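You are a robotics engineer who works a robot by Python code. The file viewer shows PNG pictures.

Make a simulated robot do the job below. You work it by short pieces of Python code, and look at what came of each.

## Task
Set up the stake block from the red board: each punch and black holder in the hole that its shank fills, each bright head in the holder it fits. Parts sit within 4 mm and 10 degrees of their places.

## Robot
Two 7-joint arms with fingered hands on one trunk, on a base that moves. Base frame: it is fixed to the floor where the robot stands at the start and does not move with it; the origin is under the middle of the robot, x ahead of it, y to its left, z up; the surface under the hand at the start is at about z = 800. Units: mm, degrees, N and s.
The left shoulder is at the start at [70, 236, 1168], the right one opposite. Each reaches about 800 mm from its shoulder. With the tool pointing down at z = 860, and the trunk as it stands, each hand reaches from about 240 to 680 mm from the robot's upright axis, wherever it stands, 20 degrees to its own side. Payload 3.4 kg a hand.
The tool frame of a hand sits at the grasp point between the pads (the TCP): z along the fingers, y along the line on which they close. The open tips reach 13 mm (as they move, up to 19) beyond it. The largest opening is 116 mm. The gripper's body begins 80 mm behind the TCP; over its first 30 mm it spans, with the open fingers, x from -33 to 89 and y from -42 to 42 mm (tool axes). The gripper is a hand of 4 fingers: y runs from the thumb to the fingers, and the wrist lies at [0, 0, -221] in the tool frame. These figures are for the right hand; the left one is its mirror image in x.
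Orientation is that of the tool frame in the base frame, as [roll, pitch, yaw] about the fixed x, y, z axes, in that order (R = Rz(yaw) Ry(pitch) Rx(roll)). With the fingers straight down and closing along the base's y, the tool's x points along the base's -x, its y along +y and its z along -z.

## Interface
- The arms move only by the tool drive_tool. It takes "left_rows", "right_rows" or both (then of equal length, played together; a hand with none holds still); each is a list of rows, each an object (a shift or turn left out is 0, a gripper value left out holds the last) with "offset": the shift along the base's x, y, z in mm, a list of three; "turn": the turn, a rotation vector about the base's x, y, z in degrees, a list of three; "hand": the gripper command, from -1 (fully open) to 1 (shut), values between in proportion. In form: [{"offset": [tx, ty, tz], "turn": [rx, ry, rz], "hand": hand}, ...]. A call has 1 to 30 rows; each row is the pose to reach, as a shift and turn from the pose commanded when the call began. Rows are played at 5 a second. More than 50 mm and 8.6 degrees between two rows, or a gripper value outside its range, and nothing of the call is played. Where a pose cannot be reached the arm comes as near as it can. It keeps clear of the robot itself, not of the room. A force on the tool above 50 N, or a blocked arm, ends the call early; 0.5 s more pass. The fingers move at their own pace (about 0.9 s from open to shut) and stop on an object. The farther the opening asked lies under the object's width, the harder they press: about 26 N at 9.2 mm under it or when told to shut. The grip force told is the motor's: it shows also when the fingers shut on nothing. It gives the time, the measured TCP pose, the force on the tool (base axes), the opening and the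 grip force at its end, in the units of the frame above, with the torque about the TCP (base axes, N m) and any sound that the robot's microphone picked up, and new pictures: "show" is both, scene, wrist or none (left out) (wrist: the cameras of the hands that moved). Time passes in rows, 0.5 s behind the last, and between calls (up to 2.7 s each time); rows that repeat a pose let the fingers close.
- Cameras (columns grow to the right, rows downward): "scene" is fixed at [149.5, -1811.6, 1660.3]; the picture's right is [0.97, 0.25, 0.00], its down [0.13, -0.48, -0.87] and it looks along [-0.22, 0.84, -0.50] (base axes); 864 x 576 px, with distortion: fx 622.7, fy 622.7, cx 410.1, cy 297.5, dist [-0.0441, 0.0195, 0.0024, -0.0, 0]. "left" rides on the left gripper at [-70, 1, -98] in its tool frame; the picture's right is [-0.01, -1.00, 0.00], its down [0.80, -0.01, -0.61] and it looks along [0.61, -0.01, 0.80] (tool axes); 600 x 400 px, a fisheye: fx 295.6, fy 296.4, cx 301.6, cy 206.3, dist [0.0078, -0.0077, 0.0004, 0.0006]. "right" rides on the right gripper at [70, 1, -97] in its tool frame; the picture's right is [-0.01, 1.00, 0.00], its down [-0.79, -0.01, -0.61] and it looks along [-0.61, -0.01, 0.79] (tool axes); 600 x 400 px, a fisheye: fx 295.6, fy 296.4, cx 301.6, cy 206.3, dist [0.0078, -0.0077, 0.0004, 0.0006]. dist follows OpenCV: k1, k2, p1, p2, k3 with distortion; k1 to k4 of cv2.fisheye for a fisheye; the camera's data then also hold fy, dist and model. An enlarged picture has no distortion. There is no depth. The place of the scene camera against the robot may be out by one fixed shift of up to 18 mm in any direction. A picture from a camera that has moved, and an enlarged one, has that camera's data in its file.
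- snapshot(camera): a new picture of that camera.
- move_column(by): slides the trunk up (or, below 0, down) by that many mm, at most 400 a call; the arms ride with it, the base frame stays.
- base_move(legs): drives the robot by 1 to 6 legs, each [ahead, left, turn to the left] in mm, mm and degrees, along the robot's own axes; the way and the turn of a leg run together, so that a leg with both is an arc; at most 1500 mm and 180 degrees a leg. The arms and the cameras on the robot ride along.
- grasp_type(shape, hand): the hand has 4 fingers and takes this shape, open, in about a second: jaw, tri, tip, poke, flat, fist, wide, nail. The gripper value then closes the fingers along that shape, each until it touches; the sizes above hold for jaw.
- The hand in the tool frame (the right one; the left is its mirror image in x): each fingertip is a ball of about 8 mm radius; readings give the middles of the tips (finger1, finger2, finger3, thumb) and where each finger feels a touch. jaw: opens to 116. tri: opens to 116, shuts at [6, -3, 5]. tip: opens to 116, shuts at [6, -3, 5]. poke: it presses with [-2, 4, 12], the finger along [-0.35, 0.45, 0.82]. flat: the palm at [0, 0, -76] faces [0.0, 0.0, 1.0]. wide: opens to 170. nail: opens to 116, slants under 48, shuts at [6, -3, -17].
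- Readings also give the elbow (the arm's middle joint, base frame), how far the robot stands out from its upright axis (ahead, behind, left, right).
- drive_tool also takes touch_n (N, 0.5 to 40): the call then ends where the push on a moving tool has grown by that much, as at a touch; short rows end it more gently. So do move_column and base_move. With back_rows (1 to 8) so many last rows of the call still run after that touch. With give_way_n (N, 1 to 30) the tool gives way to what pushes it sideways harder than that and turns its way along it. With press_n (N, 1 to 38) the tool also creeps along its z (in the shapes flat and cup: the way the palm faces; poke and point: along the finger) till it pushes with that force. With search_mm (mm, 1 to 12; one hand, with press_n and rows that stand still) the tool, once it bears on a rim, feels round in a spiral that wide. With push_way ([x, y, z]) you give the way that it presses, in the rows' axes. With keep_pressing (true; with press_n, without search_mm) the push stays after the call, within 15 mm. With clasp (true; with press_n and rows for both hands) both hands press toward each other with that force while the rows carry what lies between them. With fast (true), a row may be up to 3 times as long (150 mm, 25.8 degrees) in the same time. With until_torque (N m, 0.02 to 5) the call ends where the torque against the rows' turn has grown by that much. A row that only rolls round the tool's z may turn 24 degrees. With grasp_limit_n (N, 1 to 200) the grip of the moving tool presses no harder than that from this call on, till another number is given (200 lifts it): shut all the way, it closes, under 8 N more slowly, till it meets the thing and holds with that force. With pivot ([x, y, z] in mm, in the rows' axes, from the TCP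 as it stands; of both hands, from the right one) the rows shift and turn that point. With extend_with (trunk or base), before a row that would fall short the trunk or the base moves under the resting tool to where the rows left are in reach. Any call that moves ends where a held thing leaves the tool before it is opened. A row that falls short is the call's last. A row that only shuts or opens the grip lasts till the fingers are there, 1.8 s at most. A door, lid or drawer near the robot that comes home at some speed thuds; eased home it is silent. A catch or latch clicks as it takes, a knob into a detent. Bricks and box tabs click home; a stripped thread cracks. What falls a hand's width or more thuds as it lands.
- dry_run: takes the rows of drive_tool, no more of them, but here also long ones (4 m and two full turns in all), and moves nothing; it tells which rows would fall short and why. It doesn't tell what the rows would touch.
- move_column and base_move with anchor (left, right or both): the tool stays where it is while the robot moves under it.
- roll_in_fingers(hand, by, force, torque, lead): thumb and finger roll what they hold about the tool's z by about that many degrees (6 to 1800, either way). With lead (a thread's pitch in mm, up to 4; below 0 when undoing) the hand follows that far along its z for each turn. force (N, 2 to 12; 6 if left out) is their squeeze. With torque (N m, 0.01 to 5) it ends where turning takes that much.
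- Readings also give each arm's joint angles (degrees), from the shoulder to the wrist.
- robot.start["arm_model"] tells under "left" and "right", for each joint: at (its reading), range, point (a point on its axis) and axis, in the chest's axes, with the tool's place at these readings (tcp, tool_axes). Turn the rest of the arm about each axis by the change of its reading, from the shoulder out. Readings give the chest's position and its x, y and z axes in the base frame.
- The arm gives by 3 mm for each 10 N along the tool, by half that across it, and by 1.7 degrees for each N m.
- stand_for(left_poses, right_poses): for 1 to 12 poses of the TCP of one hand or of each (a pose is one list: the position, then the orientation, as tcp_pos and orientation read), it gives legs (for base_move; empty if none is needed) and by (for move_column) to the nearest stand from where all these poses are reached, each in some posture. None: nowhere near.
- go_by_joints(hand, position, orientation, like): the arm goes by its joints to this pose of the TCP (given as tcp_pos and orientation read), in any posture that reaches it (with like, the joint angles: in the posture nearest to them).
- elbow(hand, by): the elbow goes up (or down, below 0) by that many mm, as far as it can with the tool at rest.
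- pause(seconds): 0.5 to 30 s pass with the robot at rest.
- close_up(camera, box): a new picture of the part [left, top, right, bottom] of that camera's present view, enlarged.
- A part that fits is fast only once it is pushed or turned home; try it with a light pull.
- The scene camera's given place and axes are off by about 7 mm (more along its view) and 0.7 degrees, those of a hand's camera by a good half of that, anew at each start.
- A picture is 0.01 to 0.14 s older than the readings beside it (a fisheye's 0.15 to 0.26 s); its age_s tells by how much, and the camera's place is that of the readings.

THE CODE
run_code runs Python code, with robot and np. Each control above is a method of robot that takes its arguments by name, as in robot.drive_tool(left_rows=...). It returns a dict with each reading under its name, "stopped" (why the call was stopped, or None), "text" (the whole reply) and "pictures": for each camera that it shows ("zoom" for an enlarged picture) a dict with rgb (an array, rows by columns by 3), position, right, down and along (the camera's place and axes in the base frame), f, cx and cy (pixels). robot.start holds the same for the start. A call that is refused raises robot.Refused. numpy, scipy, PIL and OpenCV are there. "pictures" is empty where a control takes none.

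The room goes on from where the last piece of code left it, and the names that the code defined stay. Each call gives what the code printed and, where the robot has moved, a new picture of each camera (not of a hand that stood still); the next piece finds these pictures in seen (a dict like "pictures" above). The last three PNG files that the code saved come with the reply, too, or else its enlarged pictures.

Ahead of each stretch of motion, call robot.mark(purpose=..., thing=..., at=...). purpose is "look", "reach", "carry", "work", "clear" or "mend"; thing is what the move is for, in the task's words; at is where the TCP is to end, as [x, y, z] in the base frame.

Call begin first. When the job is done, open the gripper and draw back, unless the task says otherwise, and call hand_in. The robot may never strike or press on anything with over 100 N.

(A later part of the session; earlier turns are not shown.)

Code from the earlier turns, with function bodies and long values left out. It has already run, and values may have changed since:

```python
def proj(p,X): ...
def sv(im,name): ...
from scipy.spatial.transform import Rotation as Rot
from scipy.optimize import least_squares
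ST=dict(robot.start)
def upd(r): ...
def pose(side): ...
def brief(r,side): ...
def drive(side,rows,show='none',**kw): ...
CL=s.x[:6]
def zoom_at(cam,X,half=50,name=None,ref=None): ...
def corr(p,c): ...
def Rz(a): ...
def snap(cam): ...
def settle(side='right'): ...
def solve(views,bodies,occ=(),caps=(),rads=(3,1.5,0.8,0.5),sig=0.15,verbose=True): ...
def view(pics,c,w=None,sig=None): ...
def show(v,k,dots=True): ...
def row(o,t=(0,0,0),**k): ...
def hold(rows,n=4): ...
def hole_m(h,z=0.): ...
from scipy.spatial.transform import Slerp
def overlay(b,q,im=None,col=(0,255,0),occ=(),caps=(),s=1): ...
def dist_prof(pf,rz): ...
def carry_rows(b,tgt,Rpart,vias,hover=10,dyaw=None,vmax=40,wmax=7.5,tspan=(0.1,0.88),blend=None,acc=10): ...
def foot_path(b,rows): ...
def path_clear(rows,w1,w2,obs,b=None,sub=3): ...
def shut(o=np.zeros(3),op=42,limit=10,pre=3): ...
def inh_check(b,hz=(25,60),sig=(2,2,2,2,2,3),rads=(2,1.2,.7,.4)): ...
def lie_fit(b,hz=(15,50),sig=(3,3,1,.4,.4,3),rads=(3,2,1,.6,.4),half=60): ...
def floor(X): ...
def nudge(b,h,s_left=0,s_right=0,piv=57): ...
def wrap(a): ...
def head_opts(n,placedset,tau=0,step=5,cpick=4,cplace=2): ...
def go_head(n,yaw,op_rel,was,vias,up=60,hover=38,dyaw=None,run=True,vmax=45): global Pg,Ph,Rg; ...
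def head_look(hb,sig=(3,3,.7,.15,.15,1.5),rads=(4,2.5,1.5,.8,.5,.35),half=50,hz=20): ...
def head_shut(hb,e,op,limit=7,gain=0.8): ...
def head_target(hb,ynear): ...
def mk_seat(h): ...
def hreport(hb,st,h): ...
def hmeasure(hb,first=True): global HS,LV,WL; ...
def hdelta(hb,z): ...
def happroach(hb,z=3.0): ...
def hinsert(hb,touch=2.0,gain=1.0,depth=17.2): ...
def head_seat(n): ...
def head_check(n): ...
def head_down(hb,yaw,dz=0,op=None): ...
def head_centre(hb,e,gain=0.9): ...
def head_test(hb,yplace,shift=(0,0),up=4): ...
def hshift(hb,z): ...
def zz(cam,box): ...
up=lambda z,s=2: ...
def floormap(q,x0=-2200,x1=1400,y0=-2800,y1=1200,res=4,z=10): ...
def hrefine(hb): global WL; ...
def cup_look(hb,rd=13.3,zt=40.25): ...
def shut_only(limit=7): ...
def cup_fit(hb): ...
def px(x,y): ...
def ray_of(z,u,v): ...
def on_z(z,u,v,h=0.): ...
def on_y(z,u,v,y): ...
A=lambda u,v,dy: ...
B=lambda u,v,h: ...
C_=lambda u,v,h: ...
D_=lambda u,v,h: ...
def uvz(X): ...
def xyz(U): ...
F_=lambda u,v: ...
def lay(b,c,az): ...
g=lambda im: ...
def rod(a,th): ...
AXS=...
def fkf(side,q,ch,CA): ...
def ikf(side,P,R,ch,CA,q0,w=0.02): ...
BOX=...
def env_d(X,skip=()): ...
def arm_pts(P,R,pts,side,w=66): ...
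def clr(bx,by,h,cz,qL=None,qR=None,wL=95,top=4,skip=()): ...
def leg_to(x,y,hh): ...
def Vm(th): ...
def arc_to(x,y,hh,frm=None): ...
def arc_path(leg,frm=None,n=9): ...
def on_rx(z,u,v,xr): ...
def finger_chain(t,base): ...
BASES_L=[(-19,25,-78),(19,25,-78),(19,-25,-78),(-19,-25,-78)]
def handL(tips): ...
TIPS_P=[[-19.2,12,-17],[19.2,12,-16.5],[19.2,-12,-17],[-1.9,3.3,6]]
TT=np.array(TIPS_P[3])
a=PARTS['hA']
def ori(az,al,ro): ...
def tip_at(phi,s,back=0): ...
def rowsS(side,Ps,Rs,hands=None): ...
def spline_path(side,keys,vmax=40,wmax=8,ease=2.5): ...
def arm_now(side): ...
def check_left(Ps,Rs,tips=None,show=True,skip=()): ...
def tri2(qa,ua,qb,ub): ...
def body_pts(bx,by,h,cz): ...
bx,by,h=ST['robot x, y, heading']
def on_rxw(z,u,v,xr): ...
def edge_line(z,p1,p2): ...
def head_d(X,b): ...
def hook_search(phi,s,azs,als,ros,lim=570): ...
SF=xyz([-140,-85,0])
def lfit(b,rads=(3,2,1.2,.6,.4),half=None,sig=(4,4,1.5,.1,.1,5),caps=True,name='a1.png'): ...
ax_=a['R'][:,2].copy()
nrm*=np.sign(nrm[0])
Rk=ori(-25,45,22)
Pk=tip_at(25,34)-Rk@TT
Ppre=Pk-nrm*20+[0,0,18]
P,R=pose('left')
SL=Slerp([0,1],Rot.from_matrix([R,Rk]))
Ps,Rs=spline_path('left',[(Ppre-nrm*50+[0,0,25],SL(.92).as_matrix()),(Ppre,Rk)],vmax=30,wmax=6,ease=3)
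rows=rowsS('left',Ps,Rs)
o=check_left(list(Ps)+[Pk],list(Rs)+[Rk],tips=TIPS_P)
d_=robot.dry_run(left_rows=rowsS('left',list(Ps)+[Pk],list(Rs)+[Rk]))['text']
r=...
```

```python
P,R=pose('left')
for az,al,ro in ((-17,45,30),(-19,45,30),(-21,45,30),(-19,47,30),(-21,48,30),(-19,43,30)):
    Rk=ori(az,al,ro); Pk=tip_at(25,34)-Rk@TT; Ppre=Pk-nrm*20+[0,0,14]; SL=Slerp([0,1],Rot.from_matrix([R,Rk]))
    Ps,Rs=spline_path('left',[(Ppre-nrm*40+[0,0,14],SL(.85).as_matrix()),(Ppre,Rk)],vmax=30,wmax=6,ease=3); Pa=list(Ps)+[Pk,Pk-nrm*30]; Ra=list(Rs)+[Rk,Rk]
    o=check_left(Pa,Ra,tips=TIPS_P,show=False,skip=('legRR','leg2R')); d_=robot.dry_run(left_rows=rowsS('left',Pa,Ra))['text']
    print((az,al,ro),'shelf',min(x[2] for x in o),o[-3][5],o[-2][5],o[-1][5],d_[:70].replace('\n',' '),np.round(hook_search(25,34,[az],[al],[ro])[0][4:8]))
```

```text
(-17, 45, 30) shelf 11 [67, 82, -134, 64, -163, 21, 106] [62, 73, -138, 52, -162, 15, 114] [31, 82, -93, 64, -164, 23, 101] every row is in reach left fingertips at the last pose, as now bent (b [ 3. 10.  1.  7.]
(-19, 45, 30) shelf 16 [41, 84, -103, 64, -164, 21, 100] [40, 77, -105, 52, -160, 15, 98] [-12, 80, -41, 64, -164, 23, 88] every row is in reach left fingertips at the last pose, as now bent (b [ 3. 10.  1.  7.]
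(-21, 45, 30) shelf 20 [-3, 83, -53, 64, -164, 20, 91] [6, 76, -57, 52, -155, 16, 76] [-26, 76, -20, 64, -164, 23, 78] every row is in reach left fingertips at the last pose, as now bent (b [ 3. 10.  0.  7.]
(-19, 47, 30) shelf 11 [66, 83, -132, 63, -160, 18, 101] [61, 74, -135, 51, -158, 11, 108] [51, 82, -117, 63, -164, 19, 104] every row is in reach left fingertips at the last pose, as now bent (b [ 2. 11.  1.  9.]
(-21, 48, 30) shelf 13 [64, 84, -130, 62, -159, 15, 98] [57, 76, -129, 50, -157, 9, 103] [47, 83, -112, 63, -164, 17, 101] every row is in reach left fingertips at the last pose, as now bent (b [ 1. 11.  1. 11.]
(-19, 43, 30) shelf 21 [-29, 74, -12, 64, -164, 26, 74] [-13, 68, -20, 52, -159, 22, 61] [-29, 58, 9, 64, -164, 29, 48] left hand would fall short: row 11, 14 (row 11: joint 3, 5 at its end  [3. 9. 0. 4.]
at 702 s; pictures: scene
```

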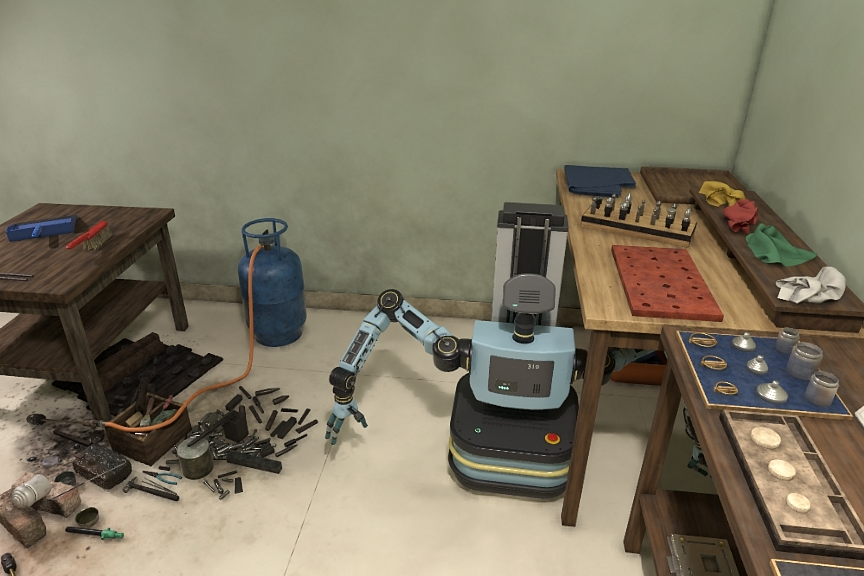

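```python
q,ch,CA=arm_now('left')
def sols_for(P,R,ch,CA,n=30,side='left',seed=0):
    rng=np.random.default_rng(seed); rg=AXS[side][5]; out=[]
    for k in range(n):
        q,e=ikf(side,P,R,ch,CA,rg[:,0]+(rg[:,1]-rg[:,0])*rng.uniform(.15,.85,7))
        if e<1: out.append((round(float(np.min(np.minimum(q-rg[:,0],rg[:,1]-q)))),q.round(0).astype(int).tolist(),fkf(side,q,ch,CA)[2][3].round(0)))
    return sorted(out,key=lambda x:-x[0])
Rk=ori(-25,45,25); Pk=tip_at(25,34)-Rk@TT
print('hook'); [print(m,q_,uvz(e).round(0)) for m,q_,e in sols_for(Pk,Rk,ch,CA)[::3]]
G=a['t']+ax_*33-nrm*150
for ro in (0,180):
    Rg=ori(-26.5,90,ro); print('pinch',ro); [print(m,q_,uvz(e).round(0)) for m,q_,e in sols_for(G+[0,0,4],Rg,ch,CA)[::4]]
# horizontal insertion at B0, camera up, base back
B0=hole_m('B0',38.4+17)
for bx_,by_,cz in ((-330,200,1200),(-300,100,1100)):
  for az in (-15,15):
    Rh=ori(az,0,90); print('insert',bx_,by_,cz,az,Rh[:,0].round(1)); [print(m,q_,e) for m,q_,e in sols_for(B0,Rh,np.array([bx_,by_,cz]),np.eye(3),n=16)[::4]]
```

```text
hook
49 [17, 78, -75, 51, 12, -11, -82] [ 356. -195.  420.]
48 [24, 25, 85, 51, 1, -38, 121] [ 233. -260.  284.]
33 [45, 28, 114, 51, -15, -36, 92] [ 243. -316.  329.]
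18 [-17, 67, -13, 51, -146, 17, 46] [ 345. -158.  383.]
15 [57, 34, 132, 51, -24, -32, 74] [ 263. -330.  365.]
13 [58, 36, 134, 51, -25, -31, 72] [ 267. -330.  371.]
7 [61, 38, 140, 51, 152, 30, -114] [ 275. -329.  382.]
0 [5, 30, 58, 51, -164, 35, -32] [ 254. -198.  277.]
0 [46, 28, 116, 51, 164, 35, -89] [ 245. -317.  331.]
0 [5, 30, 58, 51, -164, 35, -32] [ 254. -197.  277.]
pinch 0
59 [15, 88, -73, 62, -55, 40, 15] [ 367. -182.  464.]
32 [54, 27, 115, 62, -64, -71, 138] [ 240. -342.  353.]
27 [-39, 71, 8, 62, -88, 55, 22] [ 356. -133.  415.]
25 [37, 23, 97, 62, -41, -82, 147] [ 225. -305.  305.]
11 [-30, 56, 24, 62, 68, -69, -161] [ 330. -116.  361.]
7 [77, 42, 140, 62, 78, 50, -45] [ 287. -344.  433.]
0 [83, 48, 147, 62, 64, 43, -42] [ 304. -331.  454.]
pinch 180
40 [6, 88, -64, 62, 124, -40, 16] [ 367. -181.  463.]
31 [-11, 38, 45, 62, 34, -84, 6] [ 280. -143.  295.]
25 [60, 30, 122, 62, -73, -65, -45] [ 250. -349.  375.]
9 [75, 40, 138, 62, -98, -51, -46] [ 283. -346.  428.]
0 [83, 48, 147, 62, 64, 43, 138] [ 304. -331.  454.]
insert -330 200 1200 -15 [-0. -0. -1.]
48 [27, 42, -67, 96, 111, 40, 28] [-152.  601. 1010.]
31 [-4, 8, -14, 96, -127, 0, -137] [-253.  467.  927.]
23 [36, 44, -78, 96, -65, -45, -149] [-132.  607. 1029.]
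0 [-4, 8, -14, 96, -164, 0, -99] [-253.  468.  927.]
insert -330 200 1200 15 [ 0. -0. -1.]
33 [39, 26, -82, 88, 131, 80, 16] [ -98.  529. 1001.]
0 [-5, -23, -7, 88, -124, -23, -169] [-256.  327.  948.]
0 [-5, -23, -7, 88, -124, -23, -169] [-256.  327.  948.]
insert -300 100 1100 -15 [-0. -0. -1.]
25 [66, 73, -104, 119, 124, 46, 40] [-136.  589. 1050.]
25 [62, 73, -99, 119, -56, -45, -141] [-140.  589. 1046.]
25 [39, 72, -74, 119, -57, -40, -146] [-158.  589. 1021.]
0 [-2, -23, 24, 119, 55, -49, 21] [-217.  240.  843.]
insert -300 100 1100 15 [ 0. -0. -1.]
25 [35, 52, -69, 119, 139, 78, 6] [-115.  535.  950.]
8 [57, 54, -93, 119, -34, -85, -164] [-79. 540. 998.]
0 [39, 53, -74, 119, -40, -79, -172] [-109.  537.  959.]
at 702 s; pictures: none, as the robot has not moved
```

```python
qk,_=ikf('left',Pk,Rk,ch,CA,np.array([20,78,-78,51,12,-11,-82.]))
Pj=Pk-nrm*75+xyz([0,25,0])-xyz([0,0,0])+[0,0,42]; Rj=ori(-22,48,25)
qj,e=ikf('left',Pj,Rj,ch,CA,qk); print(qk.round(0),qj.round(0),e,uvz(Pj).round(0))
def check_joint(q0,q1,tips,n=13):
    HX_,Hr_,_=handL(tips)
    for s in np.linspace(0,1,n):
        P,R,pts=fkf('left',q0+(q1-q0)*s,ch,CA); X,r=arm_pts(P,R,pts,'left'); X=np.vstack([X[:14],P+HX_@R.T]); r=np.r_[r[:14],Hr_]
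        c=min(((d-r).min(),n_) for n_,d in env_d(X).items()); print(round(s,2),uvz(P).round(0),round(c[0]),c[1],round((X[:,2]-r).min()),uvz(pts[3]).round(0))
check_joint(q,qj,TIPS_P)
```

```text
[ 19.  78. -77.  51.  11. -11. -80.] [ 20. 100. -87.  88.   1. -25. -60.] 0.017453063127602652 [ 589. -342.   83.]
0.0 [ 519. -185.  119.] 88 legFR 104 [323. -15. 555.]
0.08 [ 512. -207.  116.] 88 legFR 101 [330. -29. 560.]
0.17 [ 508. -232.  115.] 88 legFR 100 [336. -43. 564.]
0.25 [ 505. -257.  116.] 88 legFR 100 [342. -57. 565.]
0.33 [ 505. -283.  116.] 84 shelf 101 [347. -71. 566.]
0.42 [ 509. -307.  117.] 65 shelf 102 [352. -85. 564.]
0.5 [ 515. -329.  118.] 50 shelf 102 [356. -98. 561.]
0.58 [ 525. -347.  117.] 41 shelf 102 [ 360. -111.  557.]
0.67 [ 537. -360.  115.] 38 shelf 100 [ 363. -122.  551.]
0.75 [ 550. -366.  111.] 41 shelf 95 [ 365. -133.  544.]
0.83 [ 564. -366.  104.] 45 shelf 86 [ 367. -143.  536.]
0.92 [ 577. -358.   95.] 53 shelf 74 [ 369. -151.  526.]
1.0 [ 589. -342.   83.] 65 legRR 62 [ 370. -159.  516.]
at 702 s; pictures: none, as the robot has not moved
```

```python
robot.mark(purpose='mend',thing='fallen bright head (roll it off the table leg)',at=[float(x) for x in Pk])
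r=upd(robot.go_by_joints(hand='left',position=[float(x) for x in Pj],orientation=[float(x) for x in Rot.from_matrix(Rj).as_euler('xyz',degrees=True)],like=[float(x) for x in qj])); brief(r,'left'); print(uvz(r['left_elbow']),r['chest position'],[l for l in r['text'].split('\n') if 'heard' in l])
v=lfit(a,rads=(4,3,2,1.2,.6,.4))
```

```text
t 705.6 stop None | pos [814.7, -266.7, 83.4] ori [-140.8, 16.4, -131.3] F [0.5, 0.5, -0.3] open 0.0 gf 0.1 q [15.5, 99.6, -84.5, 87.5, -1.2, -24.5, -57.0]
[ 368.96 -166.8   518.8 ] [62.7, -91.6, 500.7] []
v0/part n169 med0.05 in98%
foot [ 665.  -371.9   11.9] centre [ 646.7 -399.4   12. ] az -117.4 el 0.1 in tool [ 16.08 -20.46 104.2 ] [0.08 0.11 0.14 0.09 0.1  0.11]
at 706 s; pictures: scene, left, a1.png
```

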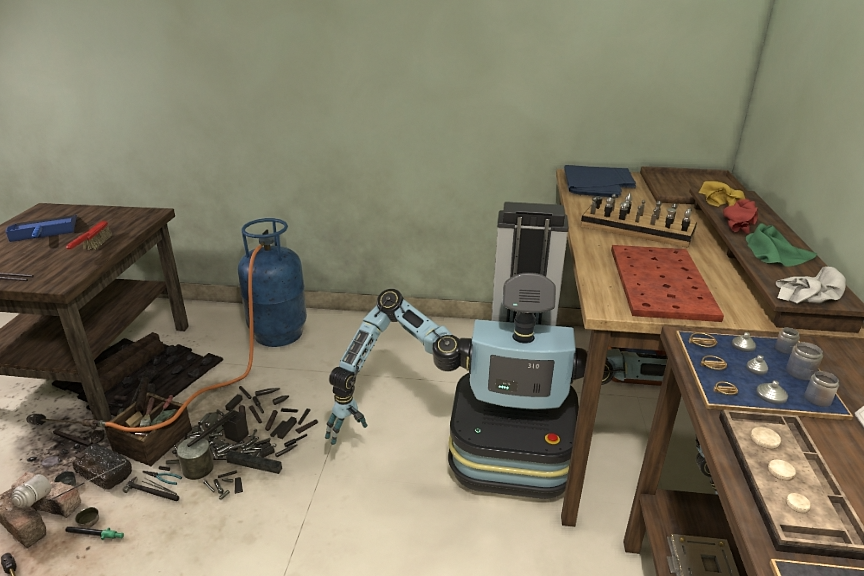

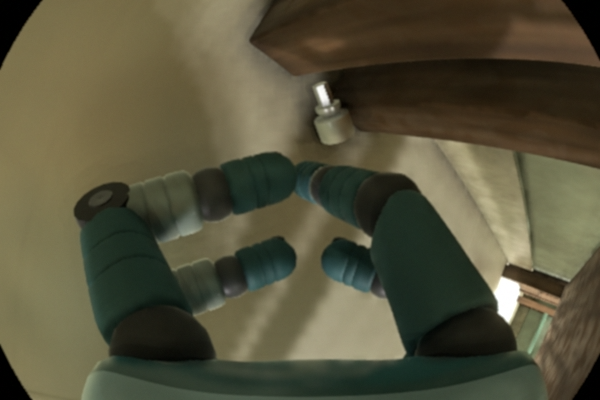

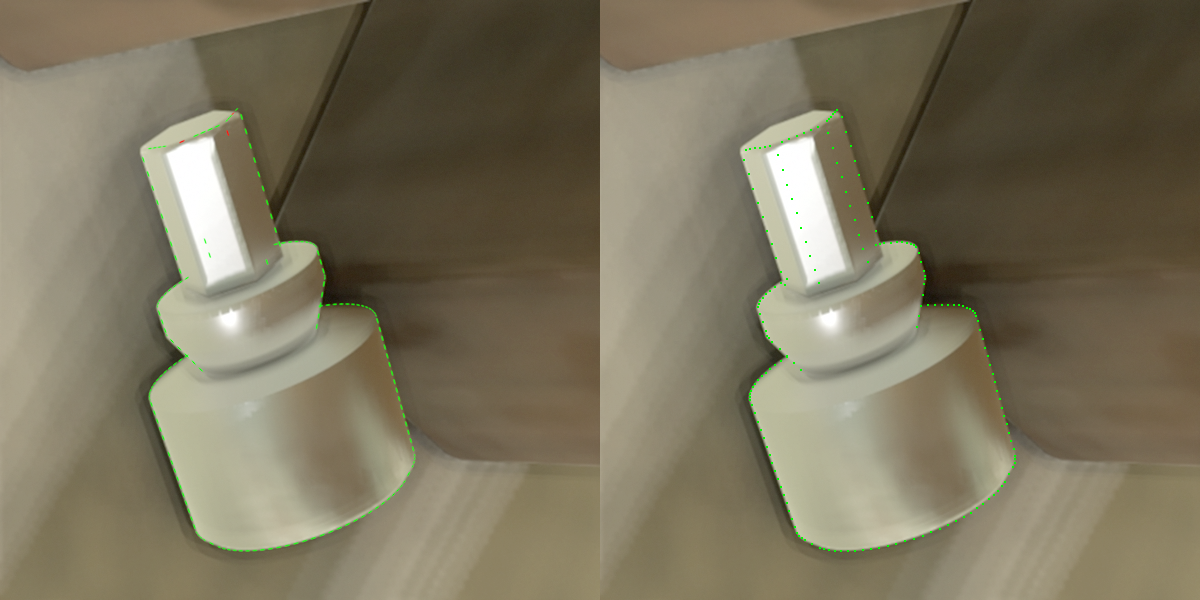

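```python
q0=v['q'][0]; zf=a['t'][2]-13
print([uvz(on_z(q0,u,v_,zf)).round(1) for u,v_ in ((445,458),(410,428),(368,2),(280,225),(22,70))])
ax_=a['R'][:,2].copy(); ax_[2]=0; nrm=np.array([-ax_[1],ax_[0],0]); nrm*=np.sign(nrm[0])
print(uvz(tip_at(25,34)),uvz(tip_at(20,34)))
```

```text
[array([ 663.2, -438.3,   -1.1]), array([ 663.1, -430.3,   -1.1]), array([ 699.5, -396.2,   -1.1]), array([ 671.3, -397.7,   -1.1]), array([ 664.1, -358.7,   -1.1])]
[ 653.77 -405.32   31.61] [ 652.31 -404.35   32.33]
at 706 s; pictures: none, as the robot has not moved
```

```python
BOX['legRR']=((663,708),(-359.5,-317),(-1,766)); BOX['leg2R']=((663,708),(-439,-397),(-1,800)); BOX['shelf']=((218,710),(-1400,-397),(230,265)); SH=np.array(ST['chest position'])+Rz(ST['robot x, y, heading'][2])@[66.7,236.5,0]
print(np.round(hook_search(17,34,[-25],[39,41,43],[20,25,30]),0))
Rk=ori(-25,41,25); Pk=tip_at(17,34)-Rk@TT; Phov=Pk+[0,0,7]-nrm*2
Ps,Rs=spline_path('left',[(Phov-nrm*22+[0,0,8],Rk),(Phov,Rk)],vmax=18,wmax=4,ease=3); rows=rowsS('left',Ps,Rs); o=check_left(list(Ps)+[Pk],list(Rs)+[Rk],tips=TIPS_P)
d_=robot.dry_run(left_rows=rowsS('left',list(Ps)+[Pk,Pk-nrm*30],list(Rs)+[Rk,Rk]))['text']; print(len(rows),d_[:200])
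if 'every row is in reach' in d_ and min(x[2] for x in o[:-1])>=3:
    r=drive('left',hold(rows,4)); print(uvz(r['left_elbow']),r['left_fingertips'],'aim',Phov.round(1)); v=lfit(a,rads=(3,2,1.2,.6,.4),half=60)
    P,R=pose('left'); T=P+R@TT; print('thumb vs head centre (along,normal,up)',np.round([(T-a['t'])@ax_,(T-a['t'])@nrm,(T-a['t'])[2]],1))
```

```text
[[  1. -25.  43.  30.   5.  11.  -1.   1. 543.]
 [  0. -25.  43.  25.   4.  12.   0.   0. 543.]
 [  0. -25.  43.  20.   4.  13.   1.   0. 543.]
 [ -2. -25.  41.  30.   5.  11.  -2.  -2. 542.]
 [ -2. -25.  41.  25.   5.  12.  -0.  -2. 542.]
 [ -2. -25.  41.  20.   4.  12.   1.  -2. 542.]
 [ -4. -25.  39.  30.   5.  10.  -2.  -4. 542.]
 [ -5. -25.  39.  25.   5.  11.  -1.  -5. 542.]
 [ -5. -25.  39.  20.   5.  12.   1.  -5. 542.]]
0 0 60 legRR 58 [16, 99, -84, 86, -1, -25, -58] [370, -164, 513]
1 0 56 legRR 53 [16, 97, -84, 84, -2, -25, -58] [370, -166, 504]
2 0 48 legRR 44 [16, 93, -84, 80, -5, -25, -57] [370, -171, 490]
3 0 41 legRR 35 [17, 90, -83, 75, -8, -25, -55] [368, -176, 474]
4 0 29 leg2R 26 [17, 86, -82, 69, -10, -24, -54] [366, -181, 458]
5 0 16 leg2R 20 [18, 83, -82, 63, -10, -21, -56] [363, -187, 443]
6 0 8 leg2R 17 [19, 81, -81, 58, -9, -19, -57] [360, -191, 433]
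7 0 5 leg2R 16 [19, 80, -81, 56, -9, -17, -57] [358, -193, 429]
8 0 3 leg2R 9 [19, 78, -81, 53, -10, -17, -56] [355, -196, 420]
8 0 3 leg2R 9 [19, 78, -81, 53, -10, -17, -56] [355, -196, 420]
8 0 3 leg2R 9 [19, 78, -81, 53, -10, -17, -56] [355, -196, 420]
8 every row is in reach
left fingertips at the last pose, as now bent (base frame): [[846.0, -281.0, 50.0], [822.0, -307.0, 38.0], [831.0, -323.0, 55.0], [857.0, -309.0, 35.0]]
t 708.2 stop None | pos [877.8, -321.2, 46.1] ori [-133.7, 18.6, -131.9] F [-0.1, -0.5, -0.4] open 0.0 gf 0.1 q [18.9, 80.0, -81.6, 56.8, -9.8, -17.9, -56.2]
[ 359.51 -193.01  428.5 ] [[-19.6, 12.7, -21.2], [18.5, 12.8, -20.6], [18.7, -11.5, -21.3], [-0.8, 0.9, 6.4]] aim [ 878.1 -321.1   45.3]
v0/part n35 med0.11 in91%
foot [ 665.7 -370.8   13.3] centre [ 646.5 -397.7   13.4] az -119.2 el 0.2 in tool [ 6.03 25.86 19.21] [0.26 0.3  0.7  0.1  0.1  0.31]
thumb vs head centre (along,normal,up) [35.1  4.7 26.7]
at 708 s; pictures: scene, left, a1.png
```

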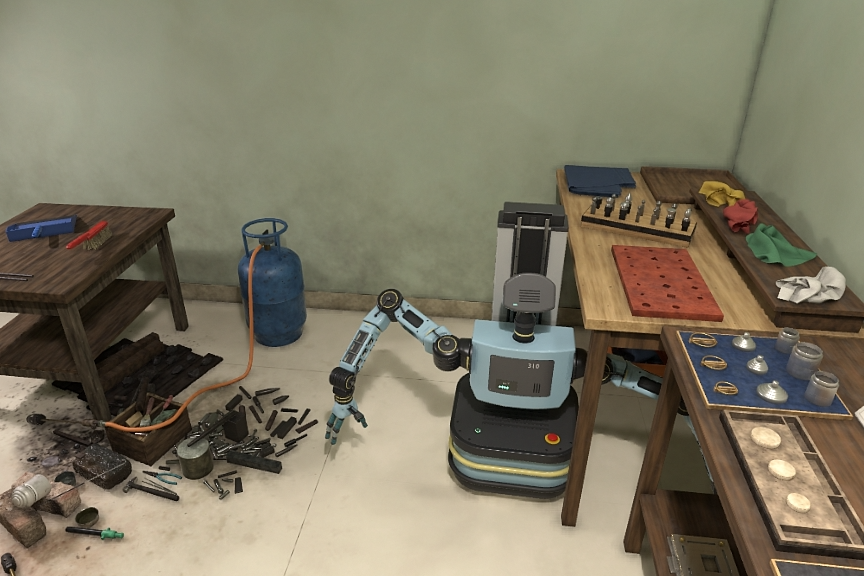

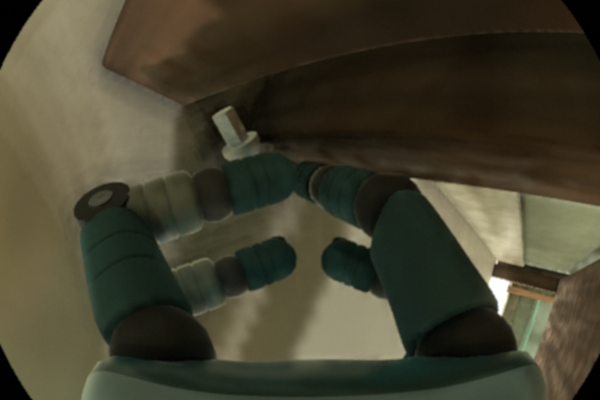

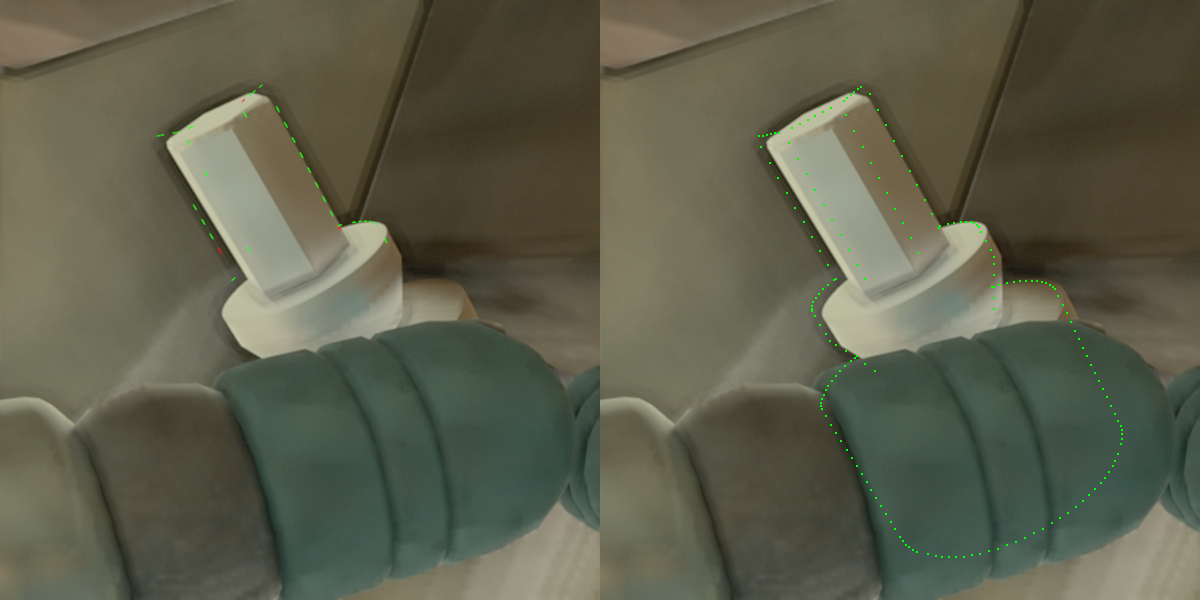

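```python
o=-ax_*3.3+nrm*0.5
rows=[row(o*.5+[0,0,-1]),row(o+[0,0,-2.5])]+[row(o+[0,0,-z]) for z in (4,5.2,6.2,7.2,8.2,9.2,10.2,11.2,12.2)]
P0=pose('left')[0]
r=drive('left',rows,touch_n=2.0); settle('left'); P,R=pose('left'); print('moved',(P-P0).round(1),r['left_fingertips'],r.get('left_touch'))
T=P+R@np.array(r['left_fingertips'][3]); print('thumb vs head centre (along,normal,up)',np.round([(T-a['t'])@ax_,(T-a['t'])@nrm,(T-a['t'])[2]],1))
ql=corr(snap('left'),CL); z=corr(zoom_at('left',a['t']+ax_*22,70,ref=ql),CL); sv(g(overlay(a,z,s=2)),'a1.png')
```

```text
t 711.5 stop stopped in row 11 (left hand): the force on the tool changed by as much as was asked; the commanded pose now lies on the row's line, as far along as the tool got | pos [879.3, -318.8, 34.5] ori [-133.7, 18.6, -131.9] F [-0.2, -0.3, 1.6] open 0.0 gf 0.0 q [17.6, 77.2, -80.6, 52.8, -13.2, -16.8, -53.0]
moved [  1.6   2.  -12.6] [[-19.6, 12.7, -21.2], [18.5, 12.8, -20.6], [18.7, -11.5, -21.3], [-1.4, -1.0, 6.6]] [None, None, None, [0.6, 5.3, 7.9]]
thumb vs head centre (along,normal,up) [34.7  8.1 16.6]
at 712 s; pictures: scene, left, a1.png
```

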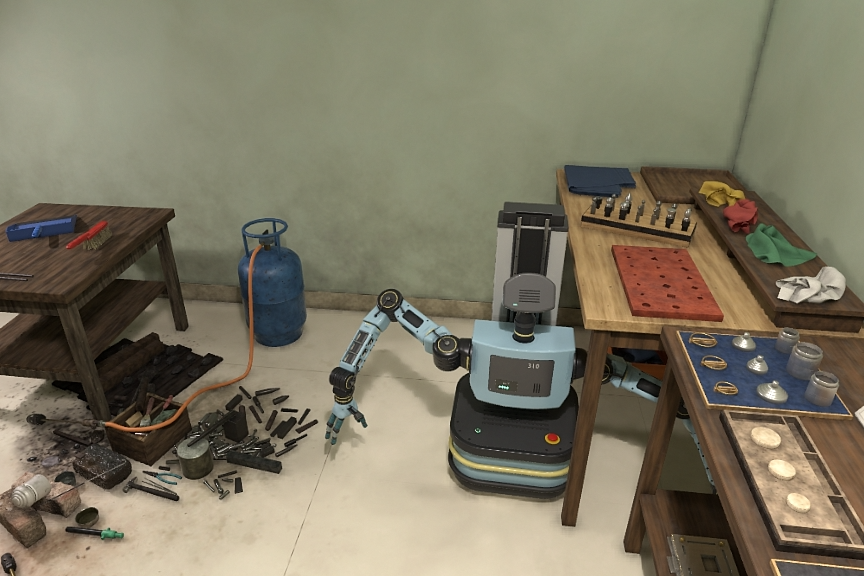

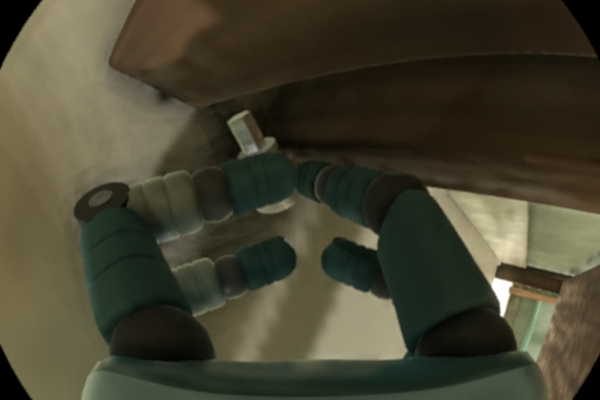

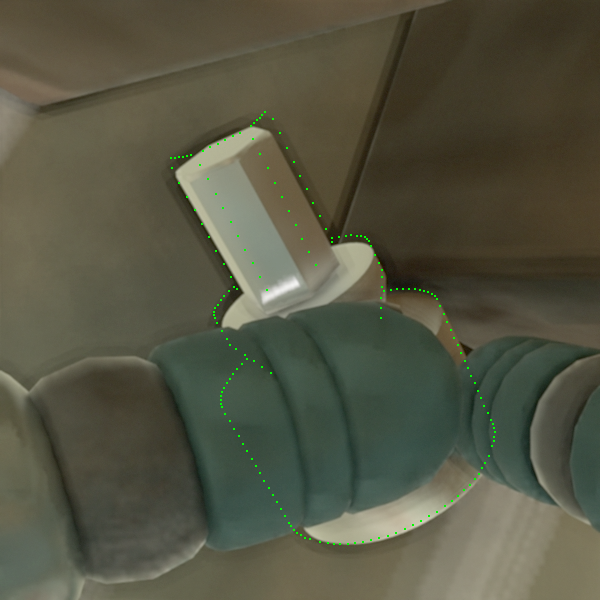

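```python
rows=[row(-nrm*d+[0,0,z]) for d,z in ((2,0.1),(6,0.5),(11,0.9),(17,1.0),(24,1.0),(31,3),(38,11),(42,19),(43,23),(43,23),(43,23))]
r=drive('left',rows); print(r['left_fingertips'],r.get('left_touch'),[l for l in r['text'].split('\n') if 'heard' in l])
sv(g(up(snap('left'))),'a1.png')
```

```text
t 713.9 stop None | pos [843.7, -298.8, 58.1] ori [-133.7, 18.6, -131.9] F [0.8, 0.7, -0.5] open 0.0 gf 0.1 q [13.8, 88.4, -81.3, 73.7, -12.7, -27.1, -50.2]
[[-19.6, 12.7, -21.2], [18.5, 12.8, -20.6], [18.7, -11.5, -21.3], [-0.5, 1.4, 6.4]] None []
at 714 s; pictures: scene, left, a1.png
```

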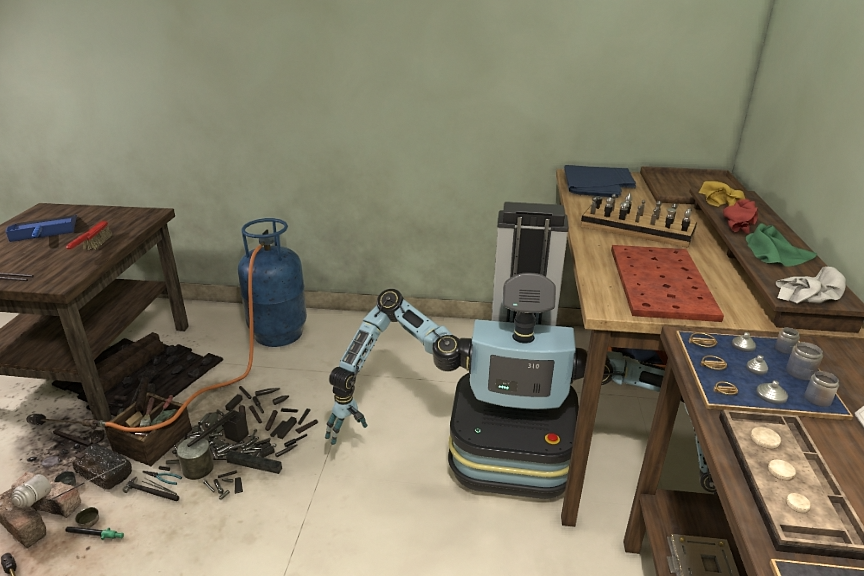

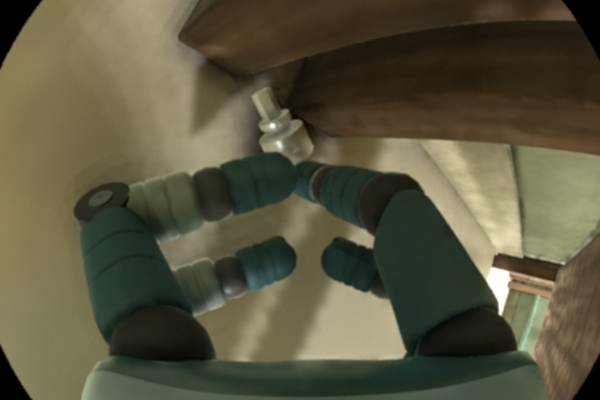

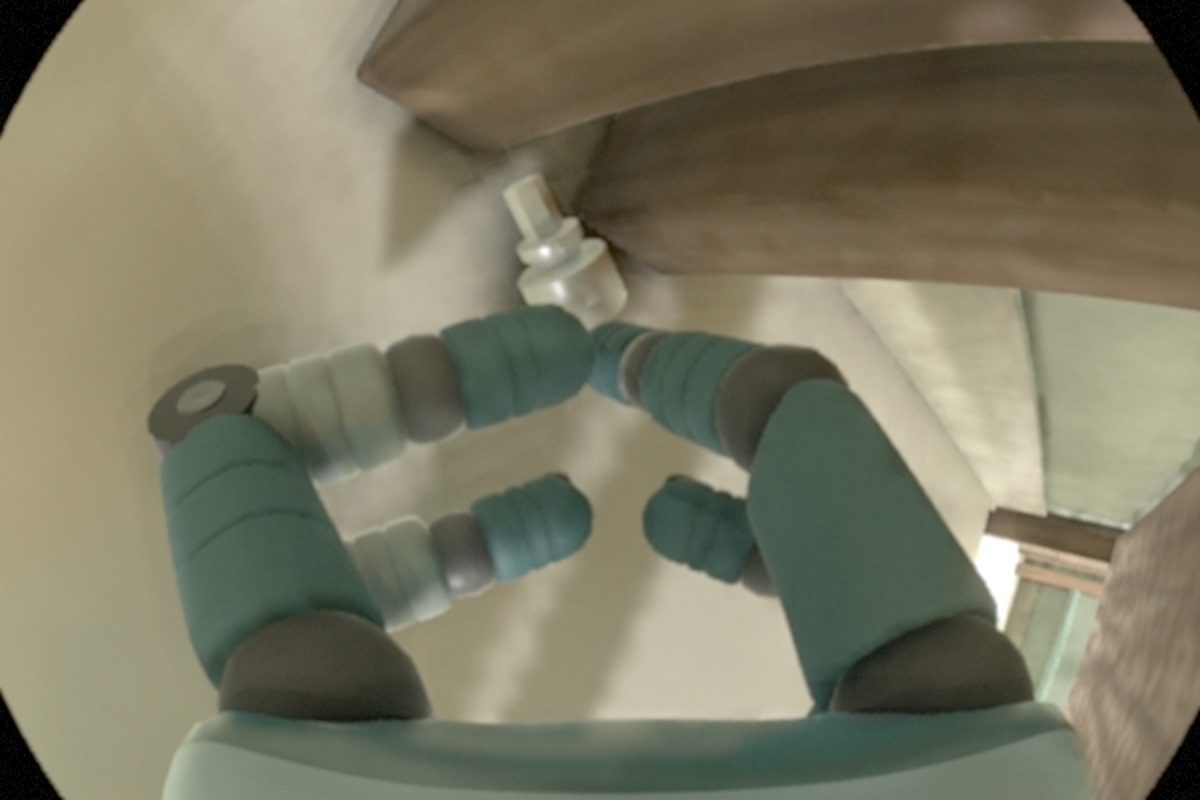

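```python
ql=corr(snap('left'),CL)
def floor_pt(q,uv,z):
    s=least_squares(lambda p:proj(q,np.r_[p,z])-np.array(uv,float),a['t'][:2]); return np.r_[s.x,z]
f0=floor_pt(ql,(261,93),12.5); c0=floor_pt(ql,(287,143),12.5); print(uvz(f0),uvz(c0))
az=np.degrees(np.arctan2(*(c0-f0)[1::-1])); lay(a,f0+(c0-f0)/np.linalg.norm(c0-f0)*33,az); v=lfit(a,rads=(2.5,1.5,1,.6,.4),half=50)
```

```text
[ 656.44 -368.21   12.5 ] [ 639.47 -395.45   12.5 ]
v0/part n128 med0.05 in100%
foot [ 656.8 -367.2   13.1] centre [ 638.6 -394.7   13.1] az -117.1 el 0.1 in tool [ 6.27 11.96 50.88] [0.13 0.14 0.22 0.09 0.1  0.11]
at 714 s; pictures: a1.png
```

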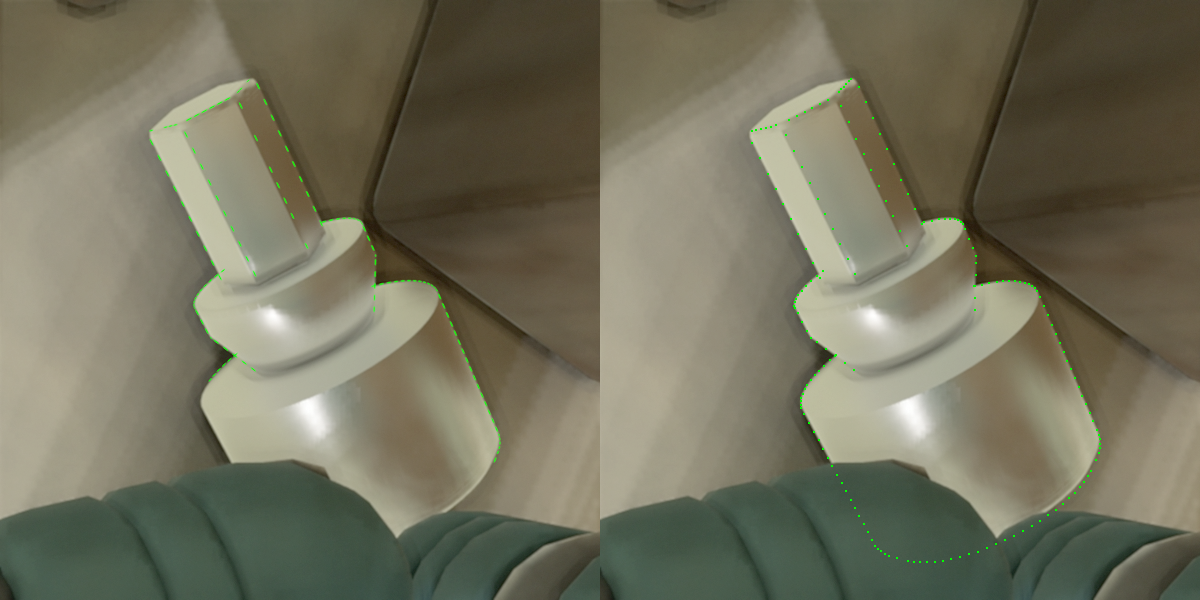

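```python
TIPS_P=[[-19.3,12.6,-21.2],[18.8,12.6,-20.8],[18.8,-11.8,-21.3],[-0.8,1.2,6.4]]; HX,Hr,Hi=handL(TIPS_P); TT=np.array(TIPS_P[3])
ax_=a['R'][:,2].copy(); ax_[2]=0; nrm=np.array([-ax_[1],ax_[0],0]); nrm*=np.sign(nrm[0])
def push_search(s,n0,z0,z1,azs,als,ros,lim=570):
    res_=[]; m=np.ones(len(HX),bool); m[45:47]=False; m2=m.copy(); m2[47]=False
    T=a['t']+ax_*s+nrm*n0+[0,0,z0]; T2=a['t']+ax_*s+nrm*np.sqrt(19.5**2-z1**2)+[0,0,z1]
    for az in azs:
      for al in als:
        for ro in ros:
            R=ori(az,al,ro); P=T-R@TT; W=P-221*R[:,2]
            if np.linalg.norm(W-SH)>lim: continue
            X=P+HX@R.T; E=env_d(X[m]); ce=min((E[k]-Hr[m]).min() for k in('legRR','leg2R')); cs=(E['shelf']-Hr[m]).min()
            X2=X+T2-T; ch2=(head_d(X2[m2],a)-Hr[m2]).min(); fl=(X2[m2,2]-Hr[m2]).min()
            res_.append((min(ce,ch2,fl-1,cs-15),az,al,ro,ce,cs,ch2,fl,np.linalg.norm(W-SH)))
    res_.sort(reverse=True); print(uvz(T).round(1)); return res_
for x in push_search(32,15.5,13,6,range(-45,-9,5),range(44,63,3),range(-60,61,10))[:14]: print(np.round(x,0))
```

```text
[ 652.1 -402.4   26.1]
[  1. -20.  47.  20.   2.  20.   1.   2. 548.]
[ -0. -25.  47.  20.   2.  31.  -0.   2. 550.]
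[ -1. -20.  47.  10.  -1.  20.   3.   2. 548.]
[ -1. -15.  44.   0.   0.  18.   1.   0. 546.]
[ -1. -20.  44.   0.   0.  28.   2.   0. 546.]
[ -1. -25.  44.   0.  -0.  39.   2.   0. 547.]
[ -1. -25.  47.  10.  -1.  31.   2.   2. 550.]
[ -1. -30.  44.   0.  -1.  49.   2.   0. 550.]
[ -1. -20.  47.  30.   3.  20.  -1.   2. 548.]
[ -1. -30.  47.  10.  -1.  41.   1.   2. 552.]
[ -1. -25.  50.  20.  -1.  23.   0.   6. 553.]
[ -2. -35.  47.  10.  -2.  51.  -0.   2. 556.]
[ -2. -35.  44.   0.  -2.  59.   1.   0. 554.]
[ -2. -20.  50.  30.   1.  13.  -0.   6. 551.]
at 714 s; pictures: none, as the robot has not moved
```

```python
for x in push_search(36.5,18.8,6,5,range(-30,-14,4),range(45,54,2),range(0,41,10))[:6]: print(np.round(x,0))
def tip_pose(s,n,z,az,al,ro):
    R=ori(az,al,ro); return a['t']+ax_*s+nrm*n+[0,0,z]-R@TT,R
keysA=[tip_pose(36.5,10,30,-22,47,22),tip_pose(36.5,18.5,24,-22,48,22)]
keysB=[tip_pose(36.5,18.8,6,-22,48,22),tip_pose(35.5,11,3,-23,51,20),tip_pose(34,-5,0,-26,57,14),tip_pose(33,-25,-1,-28,62,8)]
m=np.ones(len(HX),bool); m[45:48]=False
for (P,R),n_ in zip(keysA+keysB,(0,0,0,8,24,44)):
    X=P+HX@R.T; E=env_d(X); a2=dict(a,t=a['t']-nrm*n_); print(uvz(P+R@TT).round(1),'legs',round(min((E[k]-Hr).min() for k in('legRR','leg2R')),1),'shelf',round((E['shelf']-Hr).min()),'floor',round((X[m,2]-Hr[m]).min(),1),'head',round((head_d(X[m],a2)-Hr[m]).min(),1))
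Ps,Rs=spline_path('left',keysA+keysB,vmax=12,wmax=3); o=check_left(Ps,Rs,tips=TIPS_P); print(len(Ps),robot.dry_run(left_rows=rowsS('left',Ps,Rs))['text'][:200])
```

```text
[ 652.4 -408.    19.1]
[  0. -18.  47.  30.   3.  16.   3.   1. 554.]
[  0. -22.  47.  30.   3.  24.   1.   1. 554.]
[  0. -18.  47.  40.   4.  16.   0.   3. 554.]
[  0. -22.  49.  20.   0.  18.   4.   3. 556.]
[ -0. -18.  47.  20.   1.  16.   3.   1. 554.]
[ -0. -22.  47.  20.   2.  23.   4.   1. 555.]
[ 645.  -403.2   43.1] legs 9.3 shelf 17 floor 25.8 head 23.3
[ 652.1 -407.8   37.1] legs 1.7 shelf 12 floor 21.2 head 15.6
[ 652.4 -408.    19.1] legs 1.4 shelf 21 floor 3.2 head 3.7
[ 646.4 -402.9   16.1] legs 4.5 shelf 21 floor 4.2 head 2.3
[ 633.9 -392.8   13.1] legs 9.9 shelf 22 floor 9.3 head 0.9
[ 617.8 -380.9   12.1] legs 24.0 shelf 25 floor 15.4 head 1.1
0 0 36 leg2R 27 [15, 88, -81, 72, -10, -26, -54] [367, -179, 463]
1 0 29 leg2R 28 [16, 87, -80, 69, -4, -23, -58] [366, -181, 459]
2 0 20 leg2R 28 [19, 85, -81, 65, 5, -19, -68] [365, -186, 452]
3 0 12 leg2R 26 [23, 82, -83, 59, 18, -16, -79] [362, -192, 443]
4 0 3 leg2R 23 [28, 80, -88, 53, 31, -12, -92] [358, -202, 433]
5 0 2 leg2R 13 [29, 77, -89, 49, 32, -11, -93] [354, -208, 421]
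6 0 1 leg2R 3 [29, 74, -91, 45, 35, -9, -94] [349, -214, 410]
7 0 4 leg2R 4 [35, 75, -100, 46, 48, -7, -102] [351, -216, 417]
8 0 6 legRR 6 [43, 75, -112, 46, 73, -4, -122] [351, -221, 423]
9 0 8 legRR 5 [35, 76, -100, 46, 98, -7, -150] [353, -212, 423]
10 0 11 legRR 4 [31, 78, -94, 47, 108, -9, -161] [355, -207, 425]
11 0 17 legRR 4 [29, 79, -92, 49, 113, -11, -164] [357, -203, 430]
12 0 22 legRR 3 [29, 80, -91, 50, 116, -12, -166] [358, -201, 433]
13 0 24 legRR 3 [28, 80, -90, 51, 117, -12, -166] [359, -200, 435]
6 0 1 leg2R 3 [29, 74, -91, 45, 35, -9, -94] [349, -214, 410]
13 0 24 legRR 3 [28, 80, -90, 51, 117, -12, -166] [359, -200, 435]
14 every row is in reach
left fingertips at the last pose, as now bent (base frame): [[837.0, -274.0, 33.0], [815.0, -305.0, 31.0], [833.0, -318.0, 42.0], [846.0, -301.0, 14.0]]
at 714 s; pictures: scene
```

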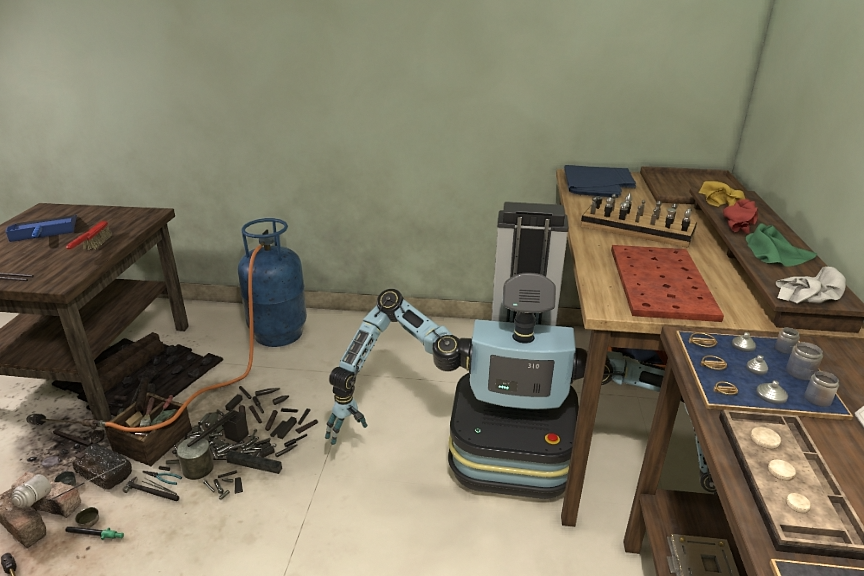

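```python
keysA=[tip_pose(36.5,8,30,-24,46,22),tip_pose(36.5,18.0,22,-24,47,22)]
keysB=[tip_pose(36.5,18.8,6,-24,47.5,22),tip_pose(35.5,11,3.5,-25,50,20),tip_pose(34,-5,2,-26,52,16),tip_pose(33,-25,1,-27,54,12)]
for (P,R),n_ in zip(keysA+keysB,(0,0,0,8,24,44)):
    X=P+HX@R.T; E=env_d(X); a2=dict(a,t=a['t']-nrm*n_); print(uvz(P+R@TT).round(1),'legs',round(min((E[k]-Hr).min() for k in('legRR','leg2R')),1),'shelf',round((E['shelf']-Hr).min()),'floor',round((X[m,2]-Hr[m]).min(),1),'head',round((head_d(X[m],a2)-Hr[m]).min(),1))
Ps,Rs=spline_path('left',keysA+keysB,vmax=12,wmax=3); o=check_left(Ps,Rs,tips=TIPS_P); d_=robot.dry_run(left_rows=rowsS('left',Ps,Rs))['text']; print(d_[:30])
if 'every row is in reach' in d_:
    Ps,Rs=spline_path('left',keysA,vmax=12,wmax=3,ease=3); r=drive('left',hold(rowsS('left',Ps,Rs),4))
    v=lfit(a,rads=(1.5,1,.6,.4),half=60,sig=(2,2,1.5,.1,.1,.5)); P,R=pose('left'); T=P+R@np.array(r['left_fingertips'][3]); print('thumb vs head (along,normal,up)',np.round([(T-a['t'])@ax_,(T-a['t'])@nrm,(T-a['t'])[2]],1),r['left_fingertips'],r.get('left_touch'))
```

```text
[ 643.4 -402.1   43.1] legs 10.9 shelf 25 floor 24.5 head 23.7
[ 651.7 -407.6   35.1] legs 2.6 shelf 20 floor 17.8 head 13.4
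[ 652.4 -408.    19.1] legs 1.9 shelf 26 floor 2.5 head 2.9
[ 646.4 -402.9   16.6] legs 4.2 shelf 27 floor 3.3 head 1.6
[ 633.9 -392.8   15.1] legs 15.3 shelf 33 floor 4.6 head 0.6
[ 617.8 -380.9   14.1] legs 31.4 shelf 42 floor 6.5 head 0.2
0 0 36 leg2R 27 [15, 88, -81, 72, -10, -26, -53] [367, -179, 463]
1 0 29 leg2R 28 [16, 87, -80, 69, -6, -23, -57] [366, -181, 459]
2 0 20 leg2R 27 [18, 85, -81, 65, 1, -19, -63] [365, -185, 452]
3 0 12 leg2R 25 [22, 82, -83, 59, 10, -15, -72] [362, -191, 443]
4 0 4 leg2R 21 [27, 80, -87, 53, 19, -11, -81] [358, -200, 432]
5 0 2 leg2R 10 [27, 76, -88, 48, 20, -9, -82] [353, -206, 419]
6 0 2 leg2R 2 [30, 74, -93, 45, 25, -7, -84] [349, -213, 411]
7 0 5 legRR 4 [34, 76, -101, 47, 32, -5, -87] [352, -213, 419]
8 0 13 leg2R 4 [33, 78, -99, 51, 31, -6, -85] [356, -206, 427]
9 0 22 leg2R 5 [30, 80, -96, 55, 29, -7, -81] [359, -199, 434]
10 0 28 leg2R 5 [29, 81, -94, 57, 27, -7, -79] [361, -195, 439]
11 0 31 leg2R 5 [28, 82, -94, 59, 27, -7, -78] [361, -194, 441]
5 0 2 leg2R 10 [27, 76, -88, 48, 20, -9, -82] [353, -206, 419]
11 0 31 leg2R 5 [28, 82, -94, 59, 27, -7, -78] [361, -194, 441]
every row is in reach
left fin
t 716.2 stop None | pos [879.5, -323.3, 41.5] ori [-139.0, 14.8, -130.5] F [-0.5, -0.1, -0.1] open 0.0 gf 0.1 q [24.2, 79.3, -84.8, 52.6, 18.0, -10.6, -80.6]
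v0/part n62 med0.05 in100%
foot [ 656.3 -366.7   13.2] centre [ 638.  -394.2   13.2] az -117.2 el 0.1 in tool [ 5.   29.33 10.37] [0.07 0.09 0.17 0.1  0.1  0.2 ]
thumb vs head (along,normal,up) [37.4 17.9 22.1] [[-19.6, 12.7, -21.2], [18.5, 12.8, -20.6], [18.7, -11.5, -21.3], [-0.5, 1.4, 6.4]] None
at 716 s; pictures: scene, left, a1.png
```

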